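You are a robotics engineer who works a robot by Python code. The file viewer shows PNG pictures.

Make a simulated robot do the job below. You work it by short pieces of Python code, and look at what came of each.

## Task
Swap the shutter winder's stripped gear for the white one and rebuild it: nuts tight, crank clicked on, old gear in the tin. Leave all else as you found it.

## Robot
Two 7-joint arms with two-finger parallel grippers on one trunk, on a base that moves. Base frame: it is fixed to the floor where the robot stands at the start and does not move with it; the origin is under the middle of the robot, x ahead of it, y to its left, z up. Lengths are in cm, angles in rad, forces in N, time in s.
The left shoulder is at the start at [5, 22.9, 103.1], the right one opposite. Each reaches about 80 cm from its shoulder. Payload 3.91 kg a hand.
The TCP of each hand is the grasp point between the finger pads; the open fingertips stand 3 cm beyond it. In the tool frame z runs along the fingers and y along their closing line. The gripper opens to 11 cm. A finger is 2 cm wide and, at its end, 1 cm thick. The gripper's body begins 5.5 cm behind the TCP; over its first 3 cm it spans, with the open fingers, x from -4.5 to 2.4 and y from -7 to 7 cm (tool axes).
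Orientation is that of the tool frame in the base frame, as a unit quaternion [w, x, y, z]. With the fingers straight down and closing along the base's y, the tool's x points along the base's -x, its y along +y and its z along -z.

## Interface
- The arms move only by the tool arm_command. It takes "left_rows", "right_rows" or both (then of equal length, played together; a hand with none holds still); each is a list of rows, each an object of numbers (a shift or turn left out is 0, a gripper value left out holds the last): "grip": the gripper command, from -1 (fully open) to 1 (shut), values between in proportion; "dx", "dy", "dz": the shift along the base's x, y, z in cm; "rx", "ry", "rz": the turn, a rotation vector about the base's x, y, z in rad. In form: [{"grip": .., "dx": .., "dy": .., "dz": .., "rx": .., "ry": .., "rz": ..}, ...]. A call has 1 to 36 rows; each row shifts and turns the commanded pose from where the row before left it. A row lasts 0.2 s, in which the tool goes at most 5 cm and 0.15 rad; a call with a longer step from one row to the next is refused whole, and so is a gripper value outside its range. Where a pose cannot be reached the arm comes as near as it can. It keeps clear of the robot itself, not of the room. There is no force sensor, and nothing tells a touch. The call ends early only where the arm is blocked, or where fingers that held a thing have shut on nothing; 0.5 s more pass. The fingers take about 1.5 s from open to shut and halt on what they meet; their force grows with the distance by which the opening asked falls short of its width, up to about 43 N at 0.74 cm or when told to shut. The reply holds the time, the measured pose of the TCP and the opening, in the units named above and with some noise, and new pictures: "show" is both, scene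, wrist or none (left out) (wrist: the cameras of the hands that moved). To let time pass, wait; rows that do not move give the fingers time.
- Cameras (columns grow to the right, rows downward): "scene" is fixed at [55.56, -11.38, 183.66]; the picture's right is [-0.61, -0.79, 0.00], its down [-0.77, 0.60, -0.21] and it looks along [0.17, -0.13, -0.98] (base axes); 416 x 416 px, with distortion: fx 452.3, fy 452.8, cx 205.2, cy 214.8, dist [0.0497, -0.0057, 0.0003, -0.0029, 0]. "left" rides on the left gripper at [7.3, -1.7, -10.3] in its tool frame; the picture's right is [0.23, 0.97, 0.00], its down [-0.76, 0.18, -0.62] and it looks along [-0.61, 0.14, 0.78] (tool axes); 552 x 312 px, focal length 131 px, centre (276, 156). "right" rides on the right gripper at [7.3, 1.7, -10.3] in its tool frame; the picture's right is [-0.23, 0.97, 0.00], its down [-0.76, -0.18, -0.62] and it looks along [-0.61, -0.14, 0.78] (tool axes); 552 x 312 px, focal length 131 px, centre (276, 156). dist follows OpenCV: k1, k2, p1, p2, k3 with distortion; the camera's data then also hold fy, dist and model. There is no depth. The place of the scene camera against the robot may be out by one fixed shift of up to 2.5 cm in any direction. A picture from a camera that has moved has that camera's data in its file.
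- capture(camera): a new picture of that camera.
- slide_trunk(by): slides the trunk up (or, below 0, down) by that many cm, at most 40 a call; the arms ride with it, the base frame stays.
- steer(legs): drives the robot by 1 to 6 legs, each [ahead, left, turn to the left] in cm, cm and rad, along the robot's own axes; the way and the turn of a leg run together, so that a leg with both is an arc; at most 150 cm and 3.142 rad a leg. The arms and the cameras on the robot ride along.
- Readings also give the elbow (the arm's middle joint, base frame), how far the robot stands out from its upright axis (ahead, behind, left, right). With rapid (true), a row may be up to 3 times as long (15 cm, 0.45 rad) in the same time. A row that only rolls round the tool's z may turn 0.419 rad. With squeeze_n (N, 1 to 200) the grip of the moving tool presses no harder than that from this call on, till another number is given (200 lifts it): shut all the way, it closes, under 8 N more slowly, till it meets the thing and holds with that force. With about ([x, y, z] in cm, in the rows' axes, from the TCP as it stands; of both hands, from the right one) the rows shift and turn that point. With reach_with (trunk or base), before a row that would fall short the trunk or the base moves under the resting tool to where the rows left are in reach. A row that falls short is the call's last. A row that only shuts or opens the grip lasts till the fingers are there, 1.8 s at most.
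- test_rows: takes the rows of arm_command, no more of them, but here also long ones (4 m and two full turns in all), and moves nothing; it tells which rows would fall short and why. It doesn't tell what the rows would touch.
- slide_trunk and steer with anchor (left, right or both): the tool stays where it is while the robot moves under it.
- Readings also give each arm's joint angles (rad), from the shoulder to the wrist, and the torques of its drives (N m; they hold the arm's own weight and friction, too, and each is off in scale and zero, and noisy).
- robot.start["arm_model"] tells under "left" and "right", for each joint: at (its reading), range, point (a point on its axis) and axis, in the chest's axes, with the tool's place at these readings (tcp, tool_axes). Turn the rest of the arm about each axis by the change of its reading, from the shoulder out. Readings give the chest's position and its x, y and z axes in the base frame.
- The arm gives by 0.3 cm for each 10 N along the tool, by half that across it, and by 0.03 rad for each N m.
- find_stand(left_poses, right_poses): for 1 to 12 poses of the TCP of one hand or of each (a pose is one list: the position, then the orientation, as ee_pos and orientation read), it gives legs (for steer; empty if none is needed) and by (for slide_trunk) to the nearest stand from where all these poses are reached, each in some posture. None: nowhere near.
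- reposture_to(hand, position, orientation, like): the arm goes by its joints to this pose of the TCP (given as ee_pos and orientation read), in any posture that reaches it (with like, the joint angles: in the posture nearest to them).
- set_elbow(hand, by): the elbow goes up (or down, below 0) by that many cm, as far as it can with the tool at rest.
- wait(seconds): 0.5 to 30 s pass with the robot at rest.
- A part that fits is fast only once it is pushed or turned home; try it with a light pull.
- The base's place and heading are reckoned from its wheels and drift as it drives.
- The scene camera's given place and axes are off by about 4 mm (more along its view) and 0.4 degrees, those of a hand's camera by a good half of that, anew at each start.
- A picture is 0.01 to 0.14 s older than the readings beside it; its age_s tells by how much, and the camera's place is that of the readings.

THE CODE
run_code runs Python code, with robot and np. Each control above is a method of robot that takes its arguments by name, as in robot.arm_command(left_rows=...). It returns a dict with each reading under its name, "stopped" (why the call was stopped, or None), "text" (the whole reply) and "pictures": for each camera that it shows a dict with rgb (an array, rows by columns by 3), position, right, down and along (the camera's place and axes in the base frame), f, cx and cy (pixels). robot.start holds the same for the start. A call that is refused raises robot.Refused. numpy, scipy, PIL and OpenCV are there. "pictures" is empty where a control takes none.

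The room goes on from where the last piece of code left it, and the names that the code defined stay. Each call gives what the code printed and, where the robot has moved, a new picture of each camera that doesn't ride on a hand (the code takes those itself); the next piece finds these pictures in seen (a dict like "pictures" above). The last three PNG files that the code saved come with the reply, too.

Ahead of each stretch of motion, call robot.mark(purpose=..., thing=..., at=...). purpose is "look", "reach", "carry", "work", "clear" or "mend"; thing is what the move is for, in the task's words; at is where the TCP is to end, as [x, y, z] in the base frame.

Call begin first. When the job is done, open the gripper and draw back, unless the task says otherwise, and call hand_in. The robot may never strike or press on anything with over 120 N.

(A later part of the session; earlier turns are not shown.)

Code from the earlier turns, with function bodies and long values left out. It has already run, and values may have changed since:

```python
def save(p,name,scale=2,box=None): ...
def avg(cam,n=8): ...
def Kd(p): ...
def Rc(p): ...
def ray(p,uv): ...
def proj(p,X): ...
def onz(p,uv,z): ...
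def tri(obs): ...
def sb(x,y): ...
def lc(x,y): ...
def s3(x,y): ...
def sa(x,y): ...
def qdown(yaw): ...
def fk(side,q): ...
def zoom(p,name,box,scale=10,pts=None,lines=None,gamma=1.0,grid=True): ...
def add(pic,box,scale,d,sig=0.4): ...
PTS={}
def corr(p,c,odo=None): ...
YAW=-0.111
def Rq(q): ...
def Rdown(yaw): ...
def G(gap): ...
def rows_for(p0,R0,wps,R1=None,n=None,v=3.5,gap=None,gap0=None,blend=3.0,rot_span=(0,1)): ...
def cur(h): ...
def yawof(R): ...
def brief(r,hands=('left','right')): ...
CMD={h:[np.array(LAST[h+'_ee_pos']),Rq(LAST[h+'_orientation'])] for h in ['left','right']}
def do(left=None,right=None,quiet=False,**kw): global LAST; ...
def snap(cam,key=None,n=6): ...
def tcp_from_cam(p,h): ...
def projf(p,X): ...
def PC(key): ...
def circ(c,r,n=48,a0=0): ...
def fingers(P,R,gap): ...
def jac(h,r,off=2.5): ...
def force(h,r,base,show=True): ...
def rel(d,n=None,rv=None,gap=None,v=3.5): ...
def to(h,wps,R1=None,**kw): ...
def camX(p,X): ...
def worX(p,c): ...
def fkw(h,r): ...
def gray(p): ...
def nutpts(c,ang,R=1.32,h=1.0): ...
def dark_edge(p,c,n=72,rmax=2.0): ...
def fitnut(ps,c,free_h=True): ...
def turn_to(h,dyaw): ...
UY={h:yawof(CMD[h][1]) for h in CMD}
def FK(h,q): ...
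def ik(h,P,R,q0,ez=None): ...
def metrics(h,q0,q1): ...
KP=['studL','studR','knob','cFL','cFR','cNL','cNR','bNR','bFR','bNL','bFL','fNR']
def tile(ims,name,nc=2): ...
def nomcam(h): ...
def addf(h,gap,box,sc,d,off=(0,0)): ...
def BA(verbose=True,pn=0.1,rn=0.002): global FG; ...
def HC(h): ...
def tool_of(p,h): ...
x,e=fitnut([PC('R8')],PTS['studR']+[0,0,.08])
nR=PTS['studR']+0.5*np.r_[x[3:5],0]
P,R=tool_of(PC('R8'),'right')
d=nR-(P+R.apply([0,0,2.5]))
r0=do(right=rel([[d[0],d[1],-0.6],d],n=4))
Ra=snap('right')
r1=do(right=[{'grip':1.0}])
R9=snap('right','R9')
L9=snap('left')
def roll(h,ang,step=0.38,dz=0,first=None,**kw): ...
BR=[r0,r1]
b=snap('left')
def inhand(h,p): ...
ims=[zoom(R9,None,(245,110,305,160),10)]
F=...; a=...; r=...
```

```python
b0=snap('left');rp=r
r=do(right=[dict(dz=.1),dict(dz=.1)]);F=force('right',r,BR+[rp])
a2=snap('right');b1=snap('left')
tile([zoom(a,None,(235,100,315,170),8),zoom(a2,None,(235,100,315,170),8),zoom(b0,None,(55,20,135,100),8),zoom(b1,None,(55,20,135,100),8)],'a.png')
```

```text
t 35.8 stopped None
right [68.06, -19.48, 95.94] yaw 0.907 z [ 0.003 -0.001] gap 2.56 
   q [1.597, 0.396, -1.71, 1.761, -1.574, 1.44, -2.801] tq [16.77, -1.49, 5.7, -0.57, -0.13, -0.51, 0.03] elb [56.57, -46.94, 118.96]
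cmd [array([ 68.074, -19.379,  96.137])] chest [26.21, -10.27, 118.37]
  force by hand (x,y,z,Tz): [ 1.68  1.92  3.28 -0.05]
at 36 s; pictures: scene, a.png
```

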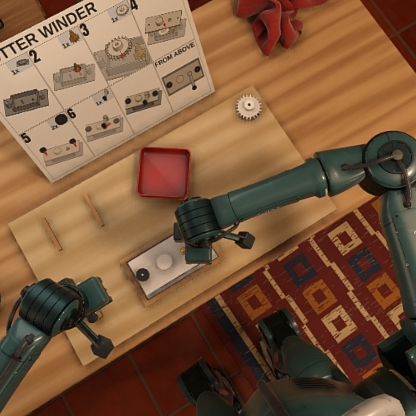

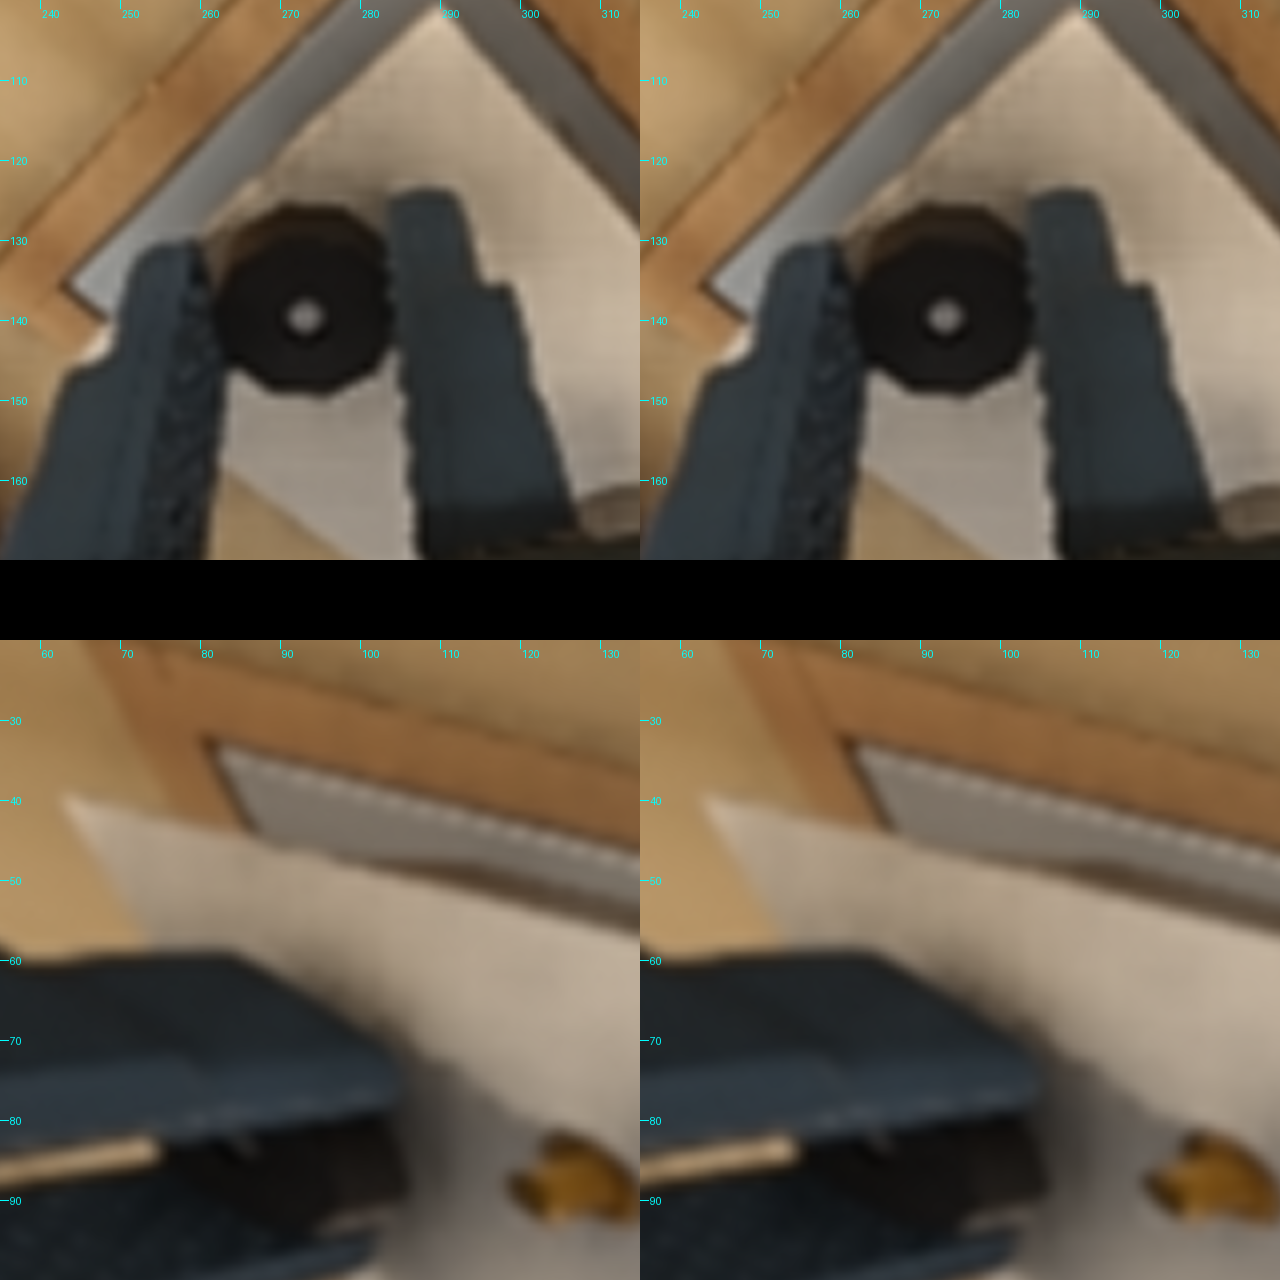

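```python
ST=9*np.pi/5
def rewind(h,ang,dz=0,dxy=(0,0),gap=3.4):
    s=np.sign(ang)
    rows=[{'grip':G(gap)},dict(dx=float(dxy[0]),dy=float(dxy[1]),dz=float(dz),rz=float(.14*s))]+roll(h,ang-.14*s,step=.41)+[{'dx':0.},{'grip':1.0}];UY[h]+=.14*s
    return do(**{h:rows})
def screw(h,ang,dz,k=3):
    s=np.sign(ang);rows=[]
    for i in range(k):
        rows+=[dict(dz=float(dz/k),rz=float(.145*s))];UY[h]+=.145*s
        if i<k-1: rows+=roll(h,(ang-.145*s*k)/(k-1),step=.38)
    return do(**{h:rows})
def fkz(h,r): return fkw(h,r)+r['chest position']
turned={'right':5.417}
ra=rewind('right',-ST,-.2);force('right',ra,BR);pa=snap('right');print(fkz('right',ra))
r=screw('right',ST,.35);turned['right']+=ST;force('right',r,BR+[ra]);pb=snap('right');print(fkz('right',r))
b1=snap('left')
tile([zoom(pa,None,(235,100,315,170),8),zoom(pb,None,(235,100,315,170),8),zoom(b0,None,(55,20,135,100),8),zoom(b1,None,(55,20,135,100),8)],'a.png')
```

```text
t 40.2 stopped None
right [68.1, -19.44, 95.93] yaw 1.537 z [ 0.003 -0.   ] gap 2.56 
   q [1.639, 0.391, -1.749, 1.759, -1.539, 1.408, 2.85] tq [14.6, -0.58, 4.32, -0.25, 0.13, 0.05, -0.02] elb [56.85, -46.97, 119.7]
cmd [array([ 68.074, -19.379,  95.937])] chest [26.4, -10.19, 117.99]
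  force by hand (x,y,z,Tz): [-0.43 -0.07  0.47 -0.01]
[ 68.187 -19.408  95.898]
t 44.2 stopped None
right [68.05, -19.41, 96.06] yaw 0.909 z [ 0.004 -0.003] gap 2.56 
   q [1.597, 0.393, -1.705, 1.758, -1.573, 1.449, -2.803] tq [18.26, -0.83, 6.22, -0.24, 0.14, 0.19, -0.05] elb [56.43, -46.9, 118.96]
cmd [array([ 68.074, -19.379,  96.287])] chest [26.43, -10.12, 118.28]
  force by hand (x,y,z,Tz): [-0.54 -0.64  7.9   0.04]
[ 68.144 -19.325  95.977]
at 44 s; pictures: scene, a.png
```

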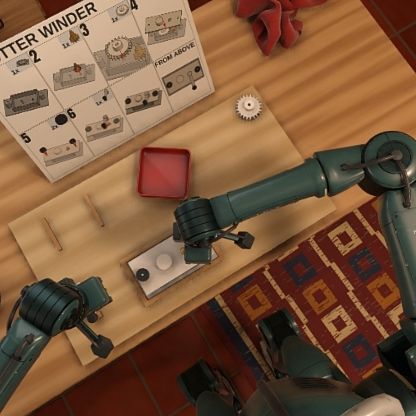

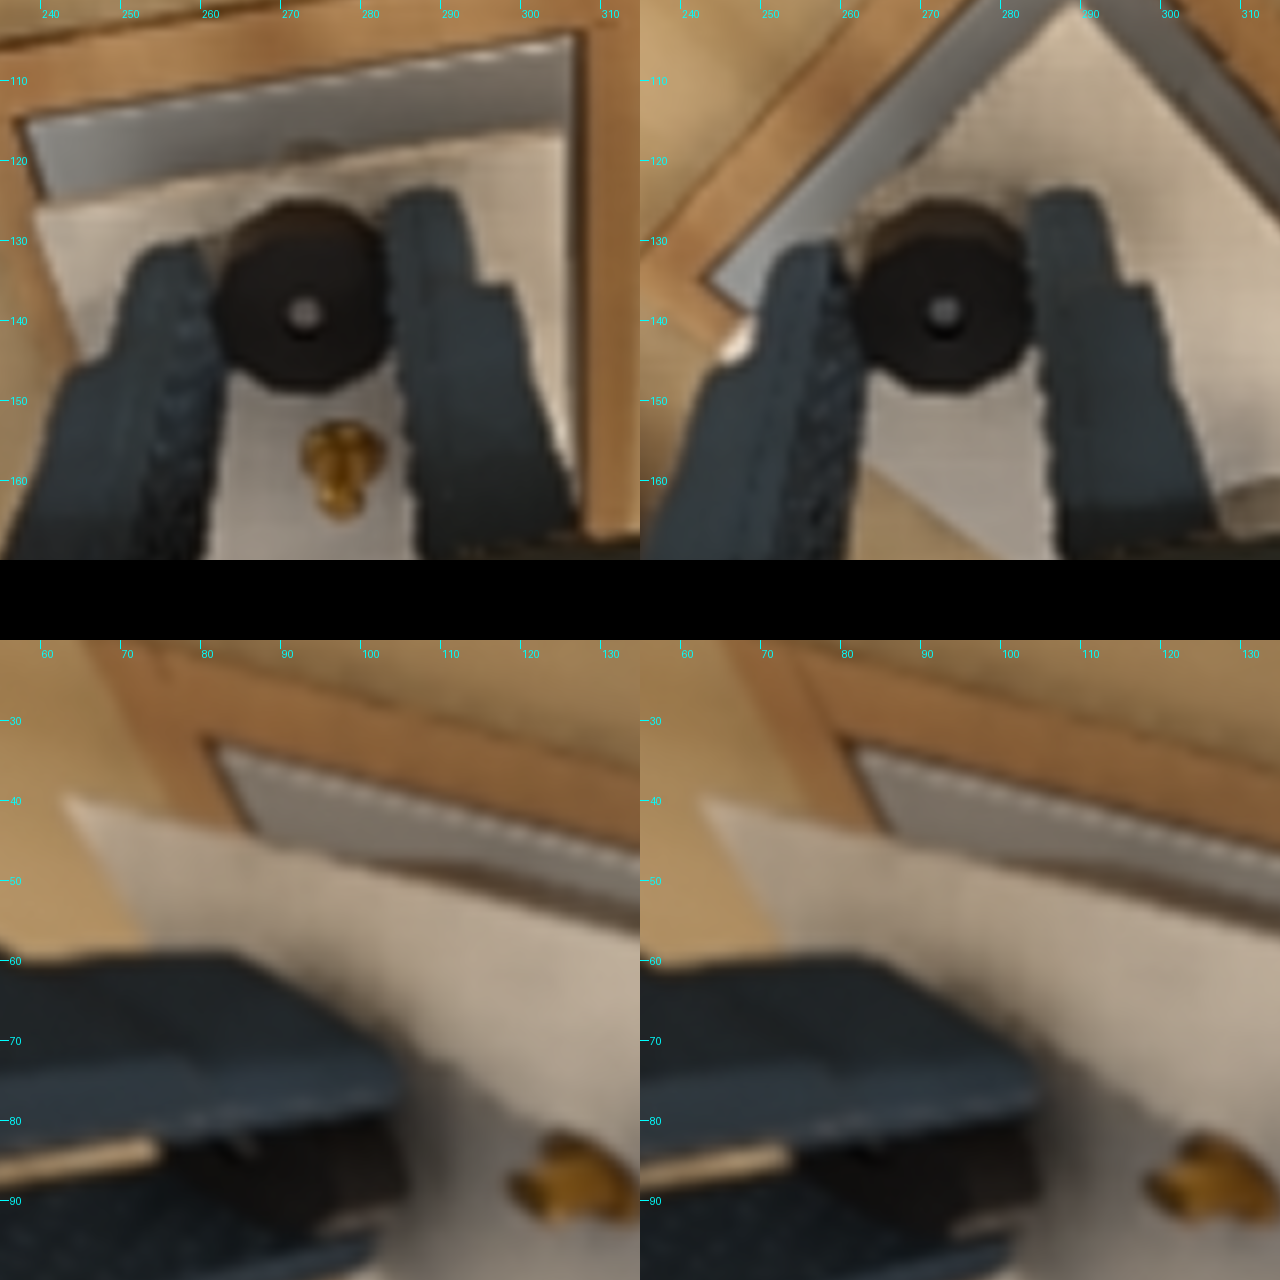

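```python
def unscrew_cycle(h,base):
    global pa,pb,ra,r
    ra=rewind(h,-ST,-.27);force(h,ra,base);pa=snap(h);z0=fkz(h,ra)
    r=screw(h,ST,.35);turned[h]+=ST;F=force(h,r,base+[ra]);pb=snap(h);print('rise',fkz(h,r)-z0,'turns',turned[h]/2/np.pi)
    return F
for i in range(2):
    F=unscrew_cycle('right',BR)
    if F[2]<5 or r['stopped']: break
b1=snap('left')
tile([zoom(pa,None,(235,100,315,170),8),zoom(pb,None,(235,100,315,170),8),zoom(b0,None,(55,20,135,100),8),zoom(b1,None,(55,20,135,100),8)],'a.png')
```

```text
t 48.6 stopped None
right [68.17, -19.32, 96.01] yaw 1.537 z [0.006 0.003] gap 2.56 
   q [1.632, 0.389, -1.749, 1.758, -1.548, 1.407, 2.852] tq [14.97, -1.07, 4.36, -0.27, 0.28, 0.01, -0.05] elb [56.77, -46.78, 119.52]
cmd [array([ 68.074, -19.379,  96.017])] chest [26.27, -10.14, 118.44]
  force by hand (x,y,z,Tz): [-0.85  0.29  0.88  0.  ]
t 52.4 stopped None
right [68.03, -19.44, 96.08] yaw 0.907 z [-0.    -0.004] gap 2.56 
   q [1.592, 0.394, -1.698, 1.758, -1.576, 1.452, -2.801] tq [18.29, -0.47, 6.11, -0.28, 0.11, 0.32, -0.07] elb [56.44, -46.93, 118.51]
cmd [array([ 68.074, -19.379,  96.367])] chest [26.31, -10.13, 118.4]
  force by hand (x,y,z,Tz): [-0.45 -1.46  7.88  0.05]
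rise [-0.031  0.014  0.055] turns 2.662142326728797
t 56.9 stopped None
right [68.02, -19.44, 96.08] yaw 1.531 z [0. 0.] gap 2.56 
   q [1.644, 0.391, -1.752, 1.758, -1.531, 1.407, 2.852] tq [14.48, 0.26, 4.25, -0.05, 0.06, 0.12, -0.03] elb [56.49, -46.49, 119.35]
cmd [array([ 68.074, -19.379,  96.097])] chest [26.36, -10.16, 117.93]
  force by hand (x,y,z,Tz): [-0.41 -0.68  0.51  0.  ]
t 60.7 stopped None
right [68.13, -19.4, 96.25] yaw 0.911 z [0.002 0.001] gap 2.56 
   q [1.597, 0.396, -1.698, 1.758, -1.569, 1.45, -2.808] tq [17.46, 0.17, 6.24, -0.16, 0.01, 0.21, -0.03] elb [56.71, -46.63, 118.73]
cmd [array([ 68.074, -19.379,  96.447])] chest [26.4, -10.27, 118.21]
  force by hand (x,y,z,Tz): [-0.18 -0.88  7.28  0.01]
rise [ 0.029 -0.044  0.196] turns 3.5621423267287975
at 61 s; pictures: scene, a.png
```

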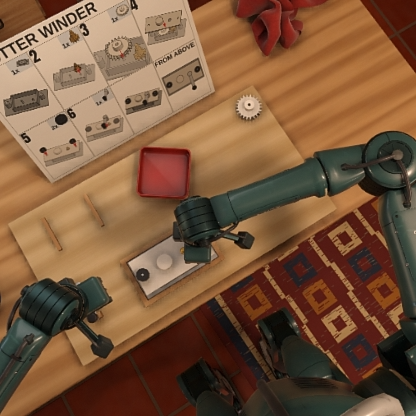

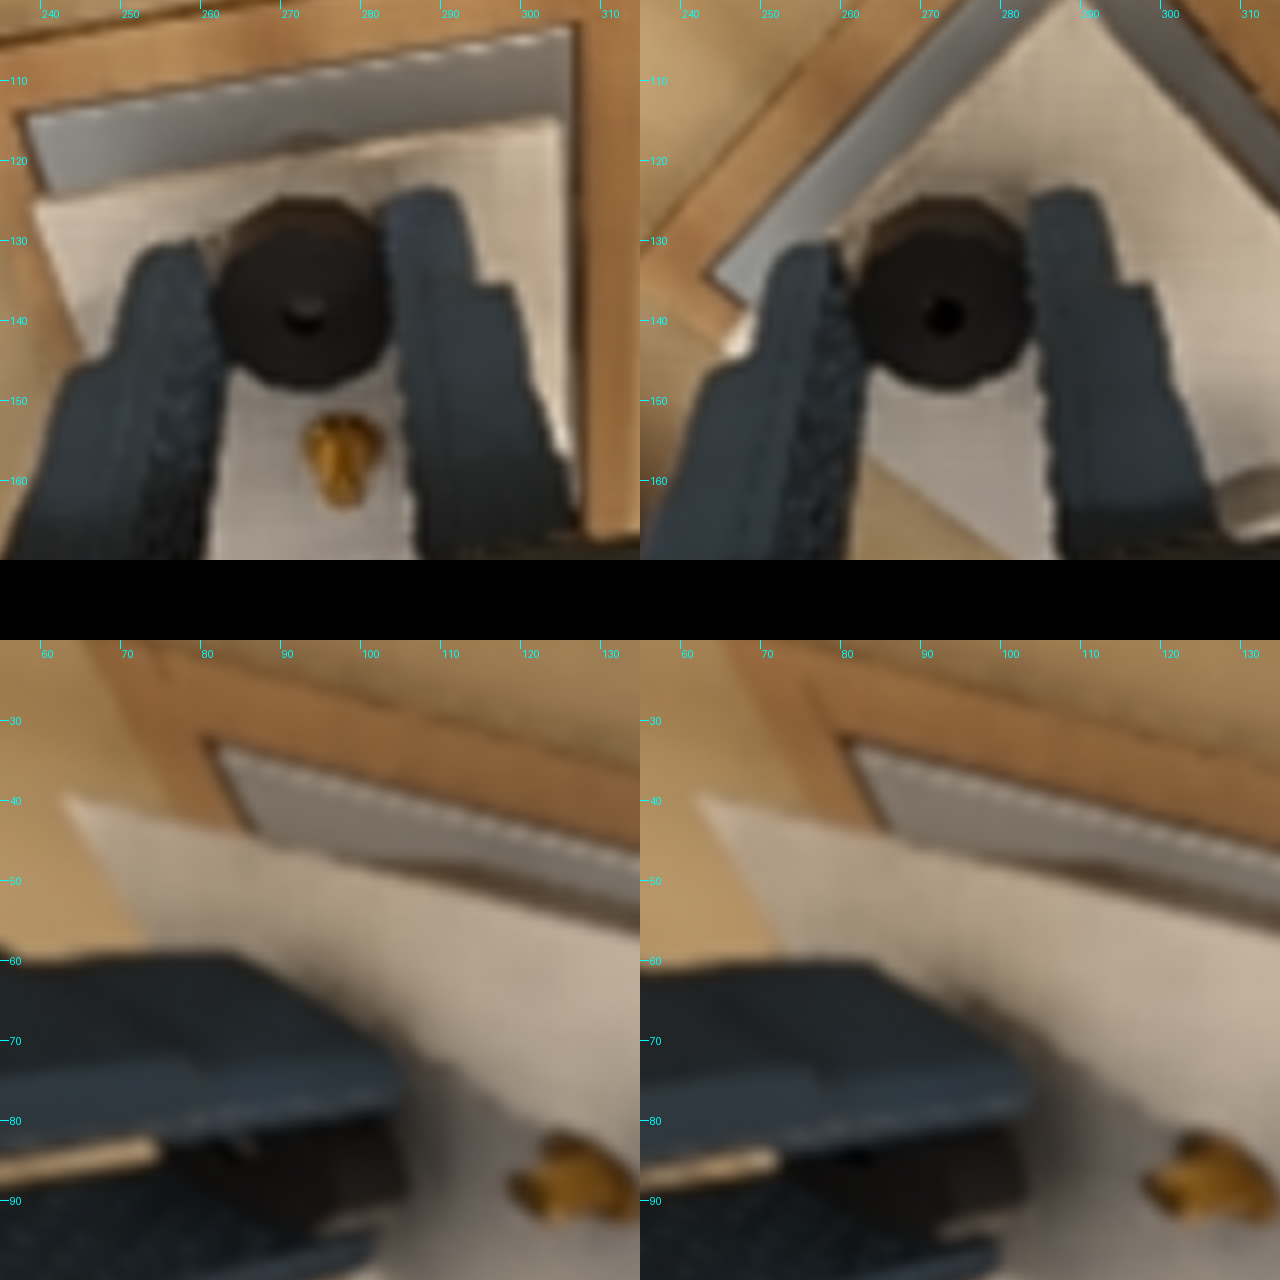

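```python
def unscrew_cycle(h,base,down=-.28,dxy=(0,0)):
    global pa,pb,ra,r
    ra=rewind(h,-ST,down,dxy);force(h,ra,base);pa=snap(h);z0=fkz(h,ra)
    r=screw(h,ST,.35);turned[h]+=ST;F=force(h,r,base+[ra]);pb=snap(h);print('rise',fkz(h,r)-z0,'turns',turned[h]/2/np.pi)
    return F
for i in range(2):
    F=unscrew_cycle('right',BR,-.29)
    if F[2]<5 or r['stopped']: break
b1=snap('left')
tile([zoom(pa,None,(235,100,315,170),8),zoom(pb,None,(235,100,315,170),8),zoom(b0,None,(55,20,135,100),8),zoom(b1,None,(55,20,135,100),8)],'a.png')
```

```text
t 65.2 stopped None
right [68.09, -19.41, 96.2] yaw 1.534 z [0. 0.] gap 2.56 
   q [1.616, 0.391, -1.728, 1.756, -1.555, 1.426, 2.85] tq [14.33, -0.63, 4.21, 0.26, 0.18, 0.08, 0.0] elb [56.65, -46.99, 119.66]
cmd [array([ 68.074, -19.379,  96.157])] chest [26.28, -10.21, 118.47]
  force by hand (x,y,z,Tz): [-1.02 -0.02  0.23  0.01]
t 69.0 stopped None
right [68.1, -19.49, 96.46] yaw 0.911 z [-0.002  0.004] gap 2.56 
   q [1.585, 0.396, -1.681, 1.754, -1.574, 1.464, -2.812] tq [15.0, -0.33, 4.59, 0.25, 0.12, 0.11, -0.02] elb [56.52, -46.76, 118.62]
cmd [array([ 68.074, -19.379,  96.507])] chest [26.2, -10.14, 118.45]
  force by hand (x,y,z,Tz): [-0.49 -0.33  1.6   0.03]
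rise [-0.032  0.092  0.308] turns 4.462142326728797
at 69 s; pictures: scene, a.png
```

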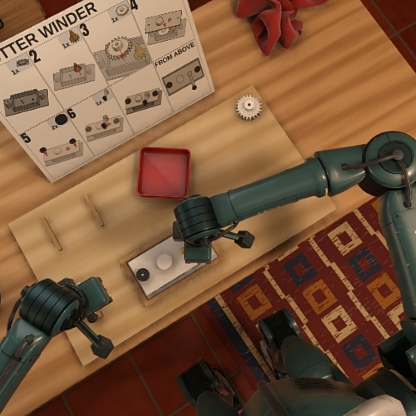

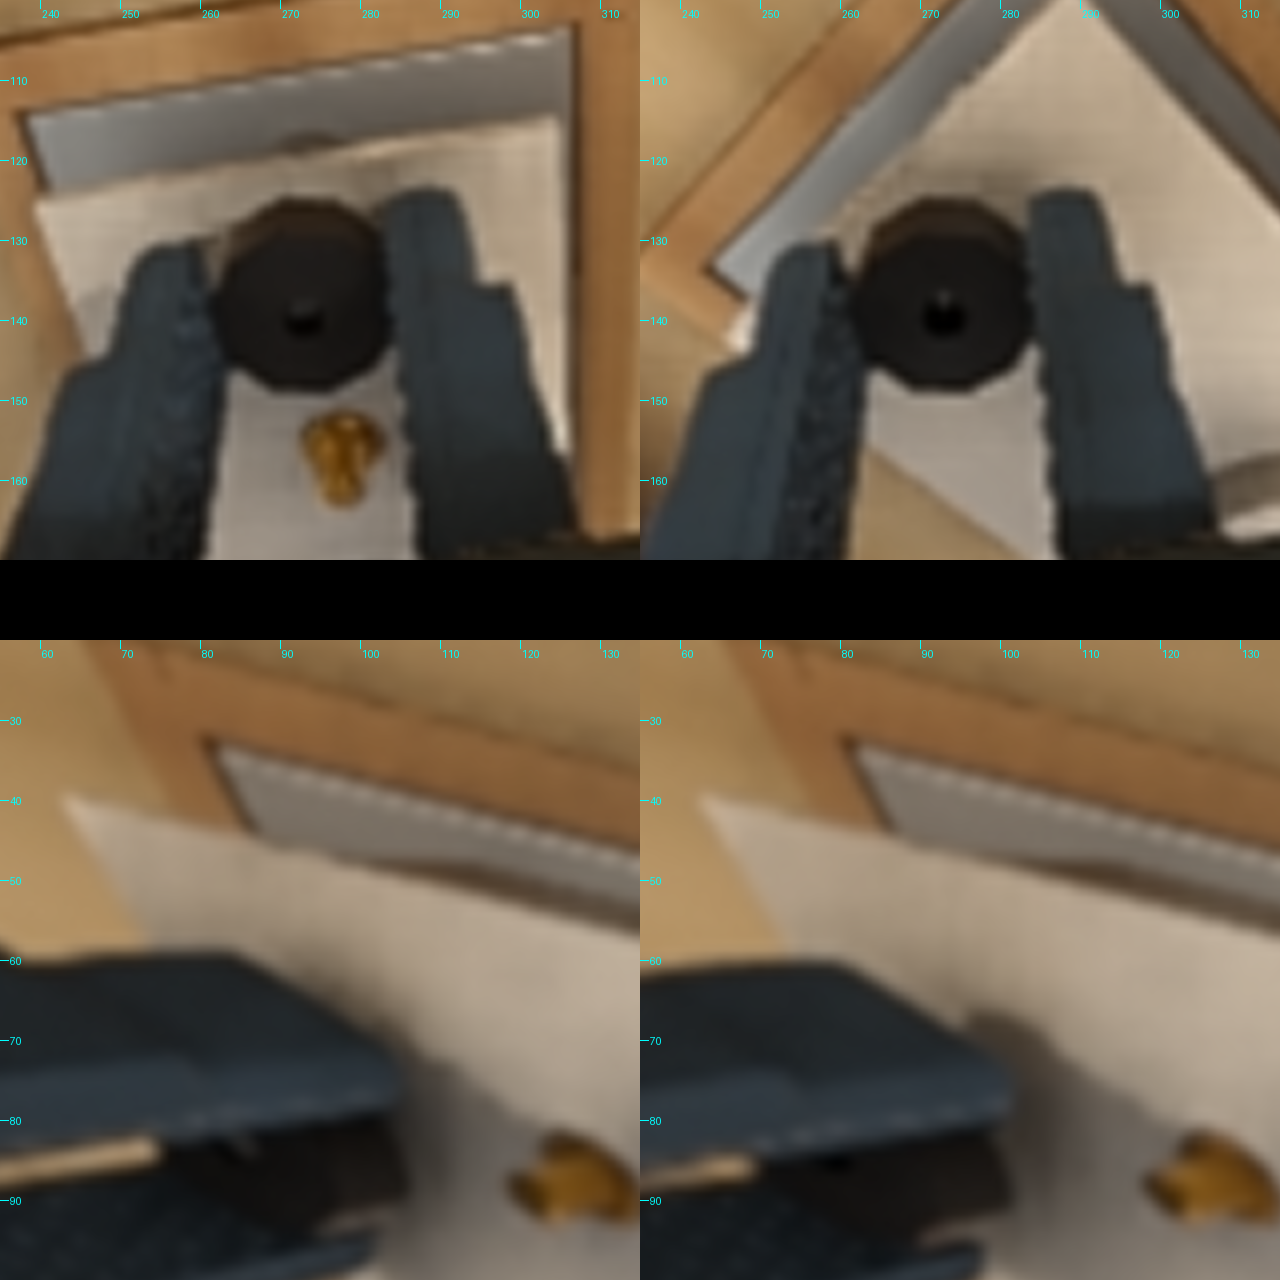

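```python
NUTR_OFF=[CMD['right'][0].copy(),UY['right']];NRhand=pb
robot.mark(purpose='carry',thing='right nut',at=[67,-30.5,92.5])
r=do(right=rel([0,0,1.0],n=3));F=force('right',r,BR)
assert F[2]<6
p=CMD['right'][0];sL=PTS['studL'].copy();sR=PTS['studR'].copy()
rr=to('right',[[p[0],p[1],100],[67,-30.5,98],[67,-30.5,93.1]],n=14,blend=2.0)
lr=to('left',[[sL[0],sL[1],100.5]],n=14)
for w in lr: w['rz']=-.145;UY['left']-=.145
r=do(lr,rr);rb=r
a=snap('right');b=snap('left')
save(a,'a.png',2.5);save(b,'b.png',2.5)
```

```text
t 69.8 stopped None
right [68.1, -19.48, 97.53] yaw 0.907 z [-0.003  0.001] gap 2.56 
   q [1.6, 0.401, -1.669, 1.759, -1.555, 1.48, -2.806] tq [14.67, 0.07, 4.44, 0.1, 0.13, 0.11, -0.02] elb [56.54, -47.04, 119.45]
cmd [array([ 68.074, -19.379,  97.507])] chest [26.2, -10.14, 118.45]
  force by hand (x,y,z,Tz): [-0.74 -0.49  1.09  0.  ]
t 73.1 stopped None
left [69.56, -6.36, 100.25] yaw -2.143 z [ 0.003 -0.001] gap 3.55 
   q [1.606, 0.546, -1.571, 1.847, 1.6, -1.58, -0.726] tq [19.31, 1.13, 6.54, 0.37, -0.2, 0.03, -0.06] elb [63.01, 23.08, 119.05]
right [67.1, -30.38, 93.14] yaw 0.907 z [-0.003  0.001] gap 2.56 
   q [1.553, 0.724, -1.74, 1.888, -1.637, 1.403, -2.993] tq [13.35, 0.06, 4.38, 0.82, 0.08, 0.0, -0.01] elb [50.72, -55.38, 117.03]
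cmd [array([ 69.548,  -6.238, 100.5  ]), array([ 67. , -30.5,  93.1])] chest [26.32, -10.23, 118.13]
at 73 s; pictures: scene, a.png, b.png
```

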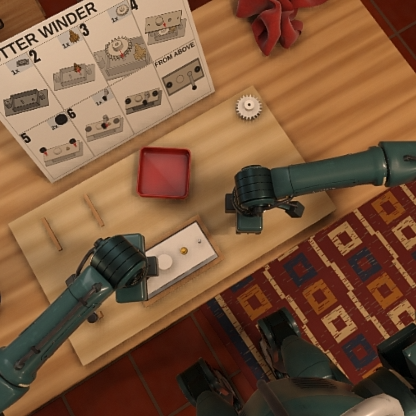

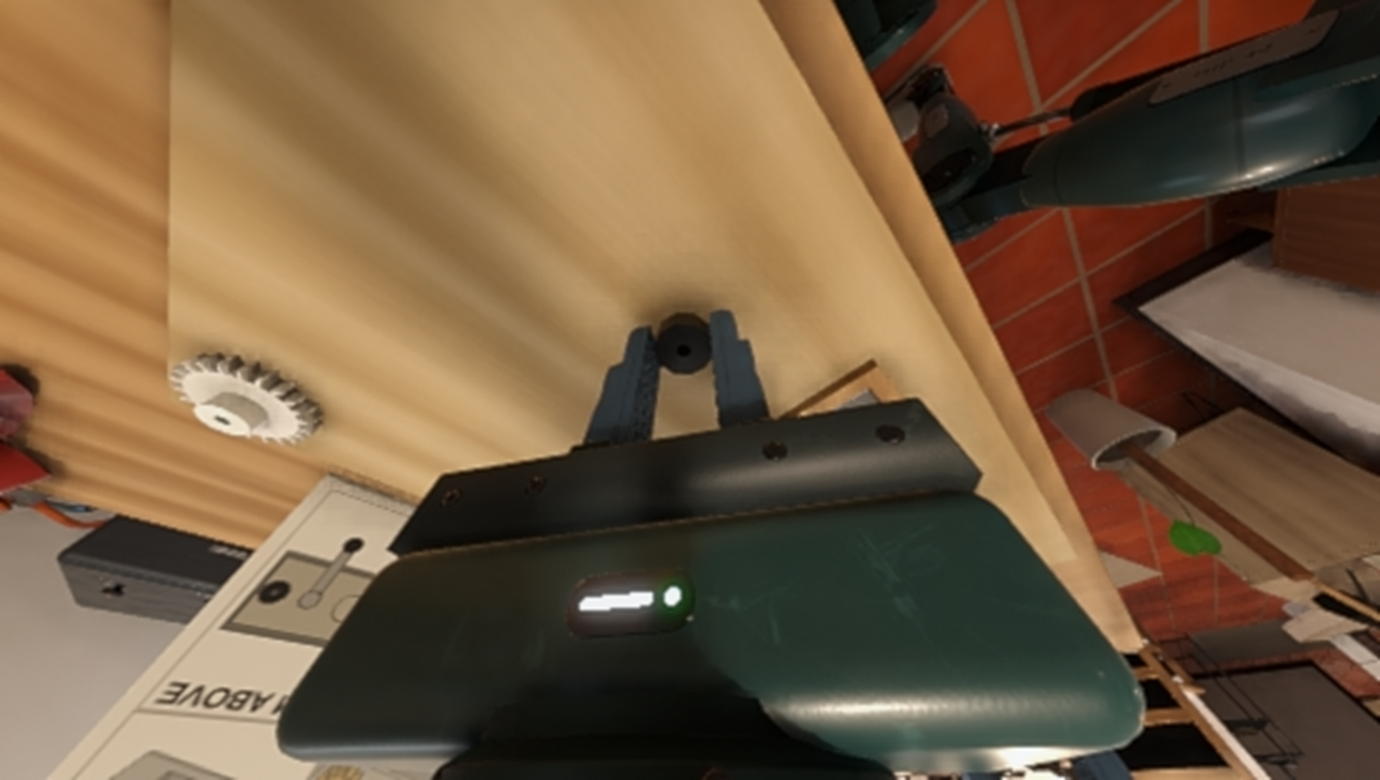

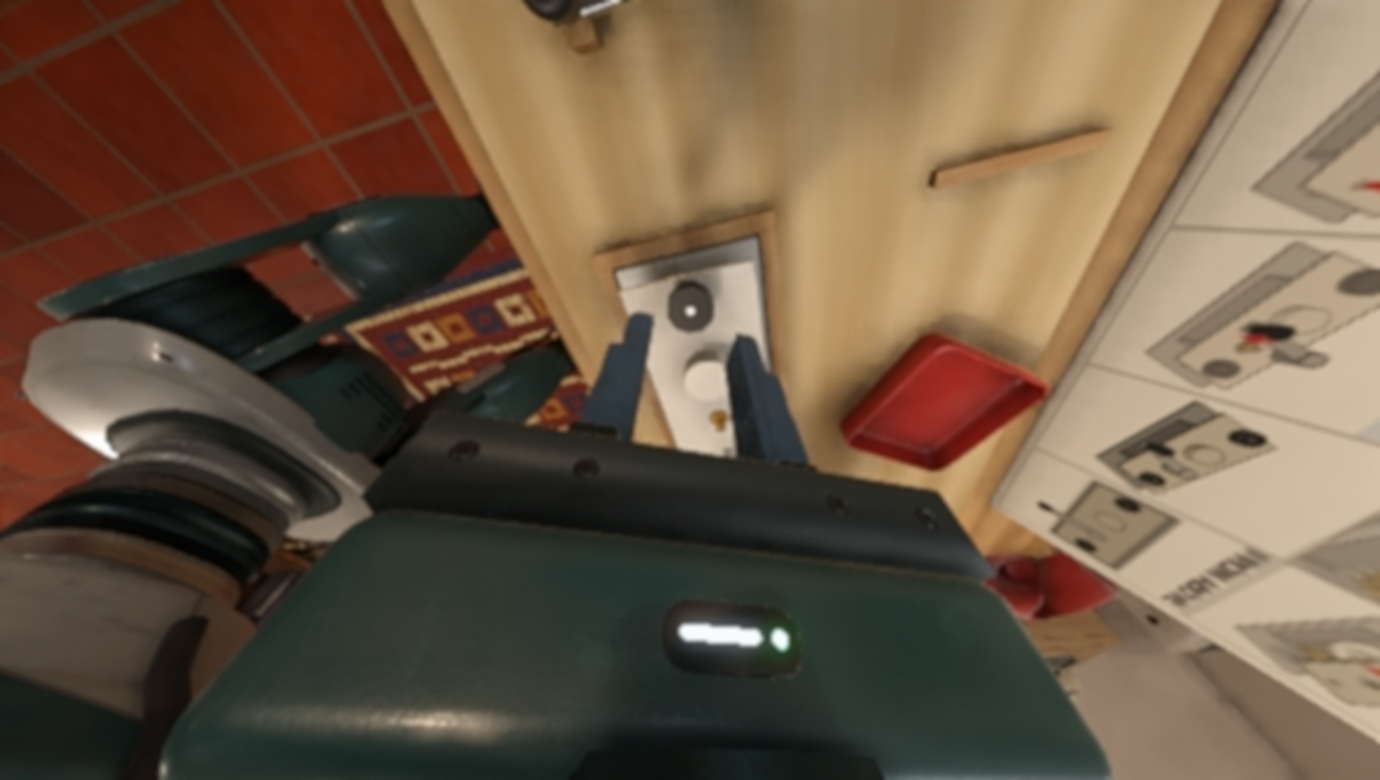

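```python
Rg=snap('right','R10')
def ltail(n):
    need=YAW-6*np.pi/5-UY['left'];k=np.clip(need/n,-.145,.145);dz=(98.2-CMD['left'][0][2])*(k/need) if abs(need)>1e-6 else 0
    UY['left']+=k*n;return [dict(rz=float(k),dz=float(dz)) for _ in range(n)]
r=do(ltail(3),rel([0,0,-.55],n=3,rv=[0,0,-.1]),quiet=True);UY['right']-=.1;F=force('right',r,rb)
for i in range(4):
    if F[2]<-2.5: break
    r=do(ltail(1),[dict(dz=-.15)],quiet=True);F=force('right',r,rb)
brief(r);print(CMD['right'][0],UY)
a=snap('right');tile([zoom(NRhand,None,(235,100,315,170),8),zoom(a,None,(235,100,315,170),8)],'a.png');zoom(Rg,'b.png',(55,125,145,195),14,pts=[PTS['gear']])
```

```text
force by hand (x,y,z,Tz): [ 0.16  0.24 -0.43  0.02]
  force by hand (x,y,z,Tz): [ 0.12  0.08 -0.42  0.01]
  force by hand (x,y,z,Tz): [ 0.26  0.45 -2.31  0.02]
  force by hand (x,y,z,Tz): [ 1.41  1.73 -7.05 -0.01]
t 76.0 stopped None
left [69.6, -6.25, 99.39] yaw -3.018 z [0.002 0.002] gap 3.55 
   q [1.583, 0.545, -1.583, 1.843, 1.578, -1.564, -1.602] tq [18.85, -0.22, 6.54, 0.12, -0.13, 0.0, -0.13] elb [62.87, 23.09, 118.45]
right [66.87, -30.42, 92.49] yaw 0.801 z [ 0.001 -0.002] gap 2.56 
   q [1.534, 0.723, -1.745, 1.885, -1.66, 1.389, -2.887] tq [10.47, -0.75, 3.05, 0.66, -0.04, -0.42, 0.02] elb [50.83, -55.39, 117.05]
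[ 67.  -30.5  92.1] {'left': np.float64(-3.011), 'right': np.float64(0.8074073464102073)}
at 76 s; pictures: scene, a.png, b.png
```

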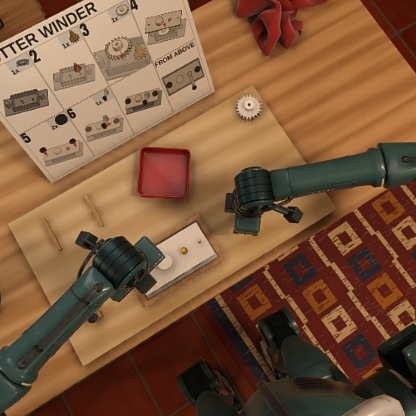

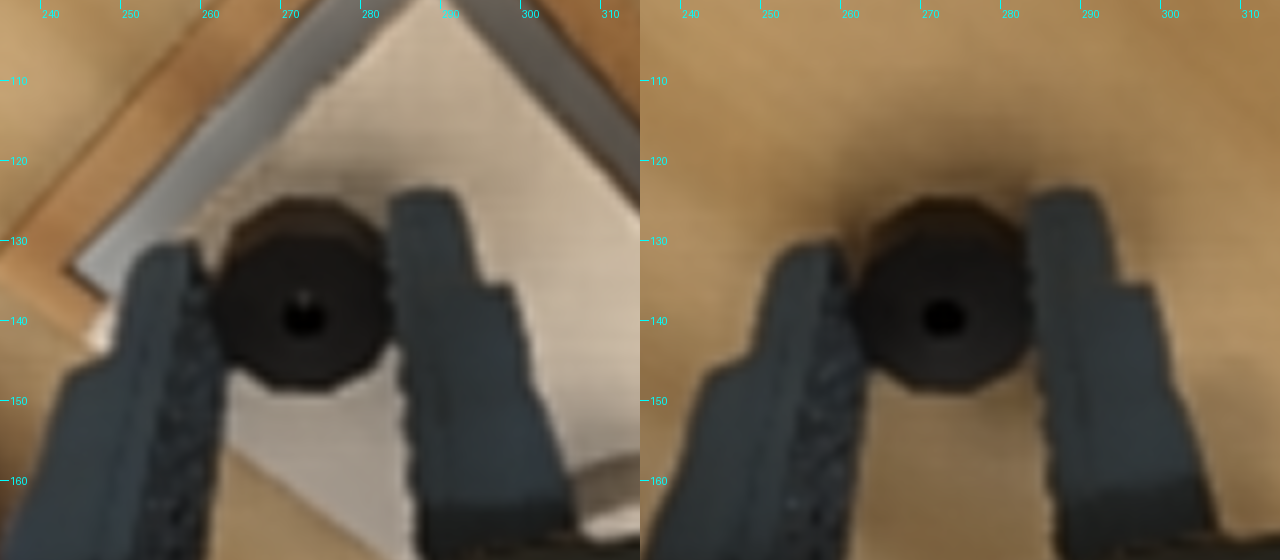

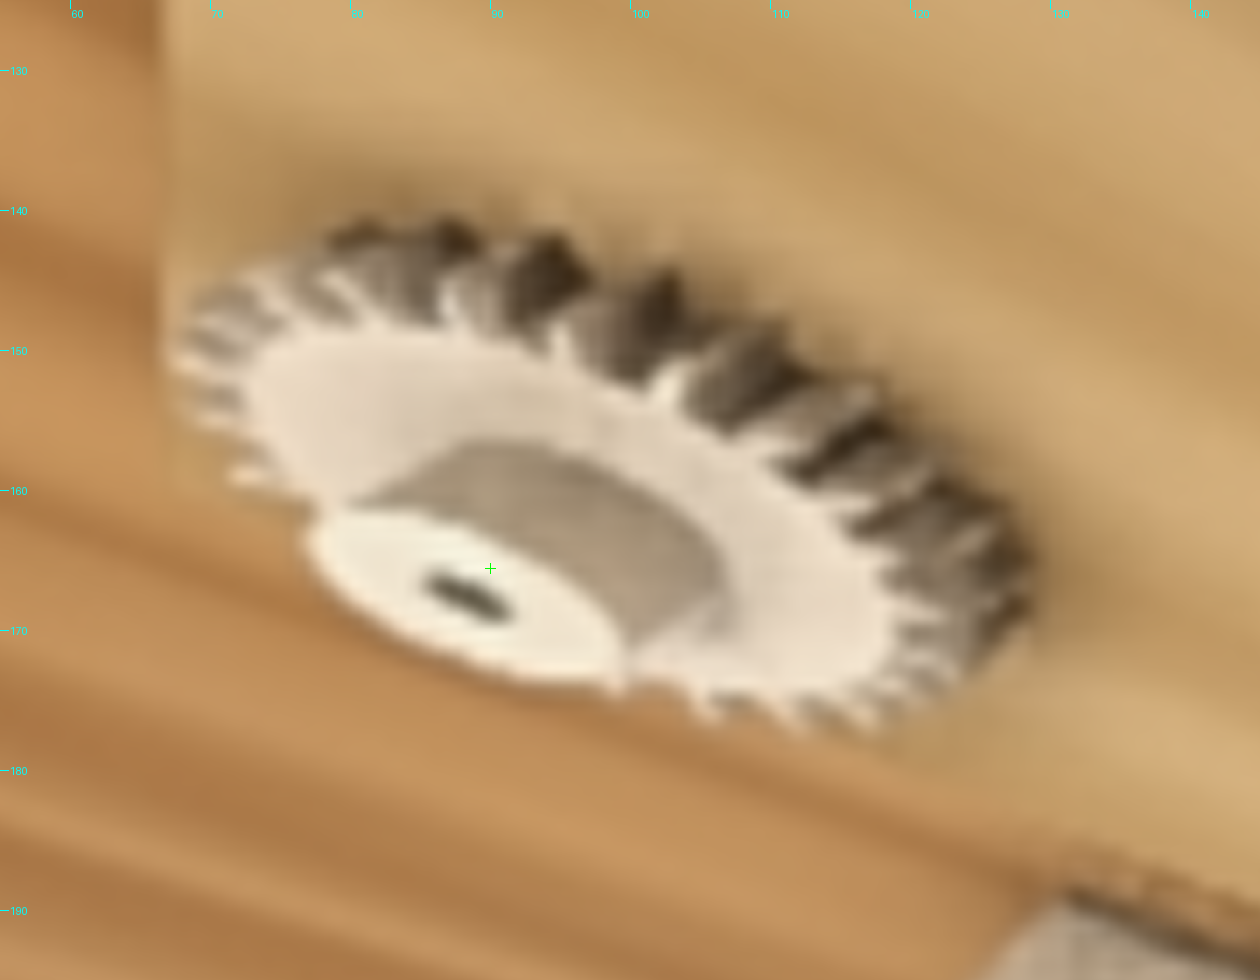

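```python
NUTR_REST=[np.array([67.,-30.5,92.32]),UY['right']]
add('R10',(55,125),14,dict(gear=(468,597)));add('R10',(-.5,-.5),2.5,dict(shR=(330,475)),.8)
robot.mark(purpose='clear',thing='right nut',at=[66.5,-31,102])
rr=[dict(dz=.15,grip=G(3.8)),dict(dz=0.)]+rel([[0,0,4],[-.5,-.5,9.75]],n=9)
dy=YAW-UY['right']
for w in rr[4:]: w['rz']=float(dy/7)
UY['right']=YAW
r=do(ltail(11),rr)
L11=snap('left','L11');R11=snap('right','R11')
zoom(L11,'a.png',(215,75,345,185),11,pts=[PTS[k] for k in KP]);zoom(R11,'b.png',(252,10,552,170),5,pts=[PTS[k] for k in KP])
```

```text
t 78.7 stopped None
left [69.55, -6.16, 98.25] yaw 2.397 z [0.001 0.002] gap 3.55 
   q [1.567, 0.546, -1.59, 1.845, 1.56, -1.552, -2.47] tq [19.1, 0.11, 6.42, -0.06, -0.13, 0.1, -0.12] elb [63.03, 23.34, 117.74]
right [66.5, -31.07, 102.02] yaw -0.114 z [-0.002 -0.002] gap 3.76 
   q [1.724, 0.759, -1.655, 1.927, -1.457, 1.553, -1.984] tq [12.54, -1.73, 4.31, -0.71, 0.03, -0.12, -0.06] elb [49.86, -56.15, 121.5]
cmd [array([69.548, -6.238, 98.2  ]), array([ 66.5, -31. , 102. ])] chest [26.32, -10.31, 118.03]
at 79 s; pictures: scene, a.png, b.png
```

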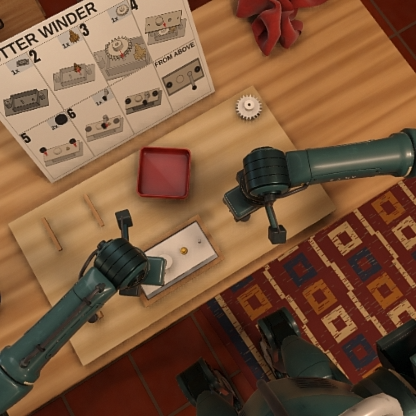

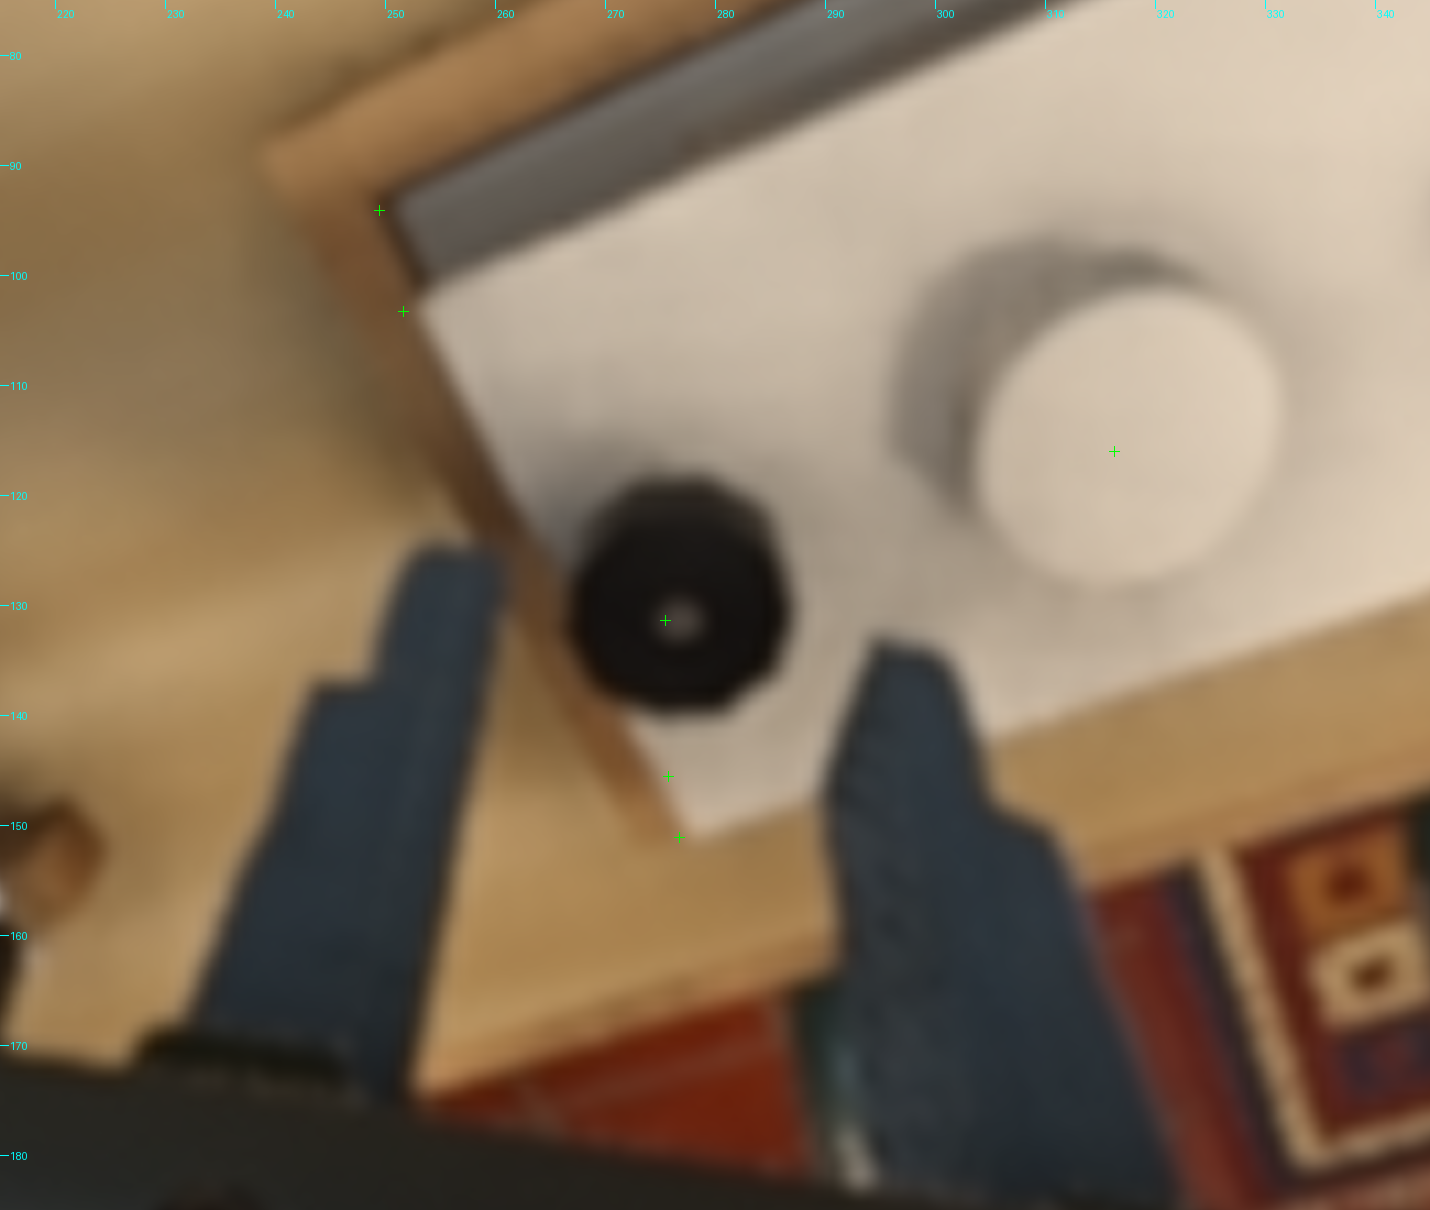

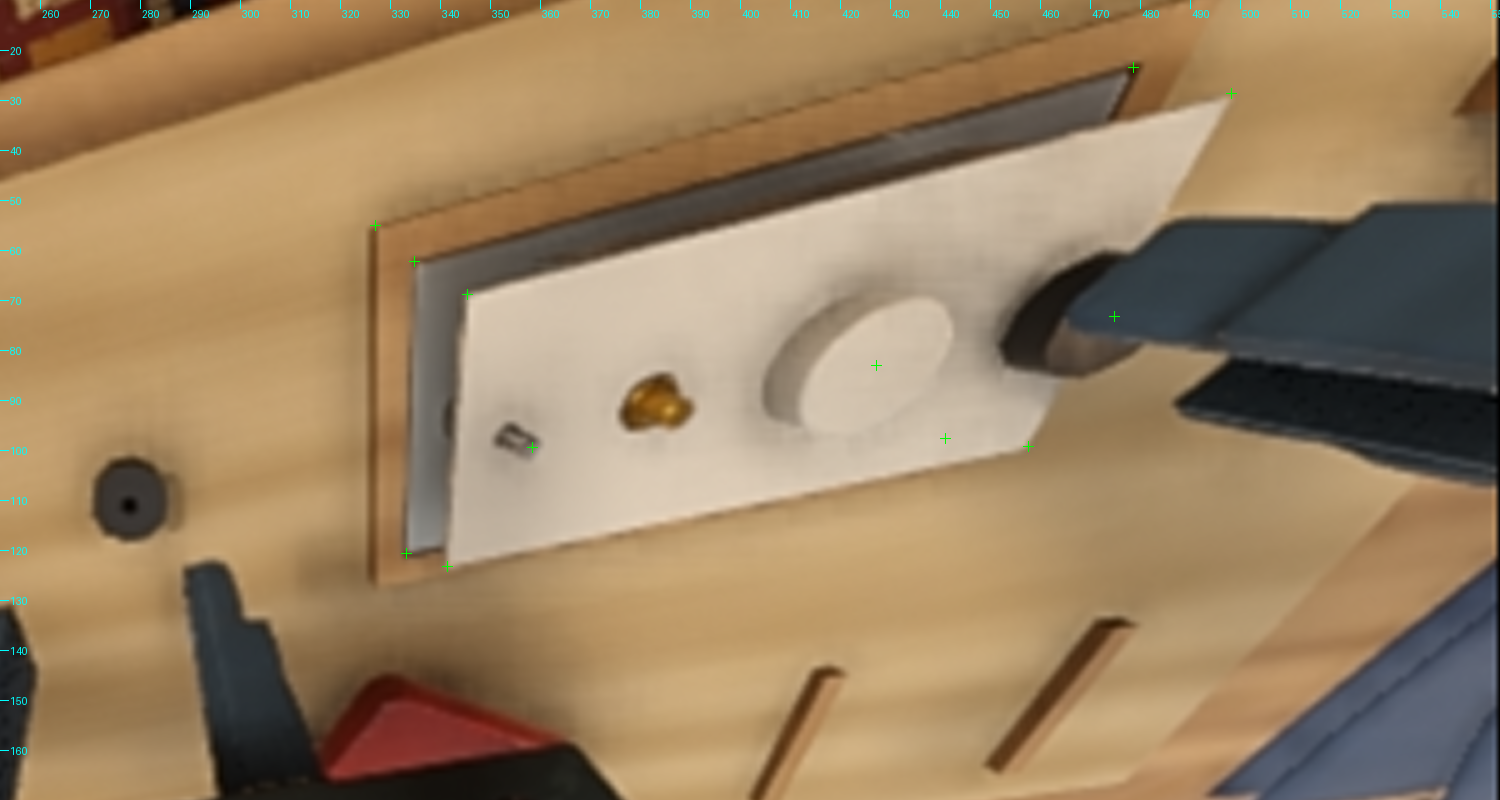

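```python
add('L11',(215,75),11,dict(studL=(680,620),cFL=(415,305),cNL=(690,840),bFL=(393,207),knob=(1128,440)))
add('R11',(252,10),5,dict(cFR=(447,567),cNR=(466,297),cNL=(1231,96),cFL=(1026,447),knob=(876,366),bNR=(416,263),bFR=(406,553),bNL=(1131,69),fNR=(377,227)))
BA(False)
P,R=tool_of(PC('L11'),'left');x,e=fitnut([PC('L11')],PTS['studL']+[0,0,.06]);print(P,x,e,PTS['studL'],PTS['gear'])
d=PTS['studL']+.5*np.r_[x[3:5],0]-(P+R.apply([0,0,2.5]));d[2]=95.92-P[2];print(d)
assert np.abs(d[:2]).max()<.3
robot.mark(purpose='reach',thing='left nut',at=[69.5,-6.2,95.9])
r0=do(rel([[d[0],d[1],-0.6],d],n=4))
r1=do([{'grip':1.0}]);force('left',r1,r0);BL=[r0,r1]
NUTL=[CMD['left'][0].copy(),UY['left']];L12=snap('left','L12')
H=inhand('left',L12)
tile([zoom(H,None,(245,110,305,160),10,pts=[[0,0,2.0]],lines=[circ([0,0,2.0],1.3)]),zoom(inhand('right',R9),None,(245,110,305,160),10,pts=[[0,0,2.0]],lines=[circ([0,0,2.0],1.3)])],'a.png')
```

```text
scene [6.661 0.704 0.206] [ 0.04  -1.299 -0.36 ] +- [0.415 0.476 0.241]
left [-2.06  -2.399  2.189] [-0.029 -0.182  0.018] +- [0.038 0.057 0.073]
right [-0.558  0.021  1.503] [ 0.329  0.054 -0.244] +- [0.037 0.053 0.078]
{'R7': [0.01, 0.03, 0.03], 'R8': [0.04, -0.08, -0.01], 'L8': [-0.06, -0.03, -0.02], 'R10': [0.01, -0.04, 0.03], 'L11': [-0.1, 0.03, 0.04], 'R11': [-0.02, 0.0, -0.04]}
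finger [0.953 0.076 3.007]
rms 0.5679969303728963 fing 0.7009439391953067 [('S', 'cNL', array([-0.8, -0.2])), ('S', 'fNR', array([0.6, 0.1]))]
[69.531 -6.164 98.134] [ 0.51   1.249  1.149 -0.034  0.011] 0.21583437674946887 [69.546 -6.26  93.925] [ 85.682 -46.713  91.232]
[-0.009 -0.097 -2.214]
t 79.8 stopped None
left [69.62, -6.25, 95.93] yaw 2.399 z [0.001 0.002] gap 3.55 
   q [1.529, 0.541, -1.614, 1.838, 1.517, -1.52, -2.468] tq [19.46, 0.21, 6.56, 0.41, -0.16, 0.08, -0.19] elb [63.24, 22.62, 116.47]
cmd [array([69.54 , -6.335, 95.986])] chest [26.32, -10.31, 118.03]
t 80.6 stopped None
left [69.6, -6.28, 95.94] yaw 2.399 z [0.001 0.002] gap 2.59 
   q [1.529, 0.541, -1.613, 1.84, 1.517, -1.518, -2.468] tq [19.52, 0.52, 6.79, 0.29, -0.27, -0.15, -0.14] elb [63.24, 22.62, 116.47]
cmd [array([69.54 , -6.335, 95.986])] chest [26.32, -10.32, 118.03]
  force by hand (x,y,z,Tz): [0.22 0.98 0.93 0.04]
at 81 s; pictures: scene, a.png
```

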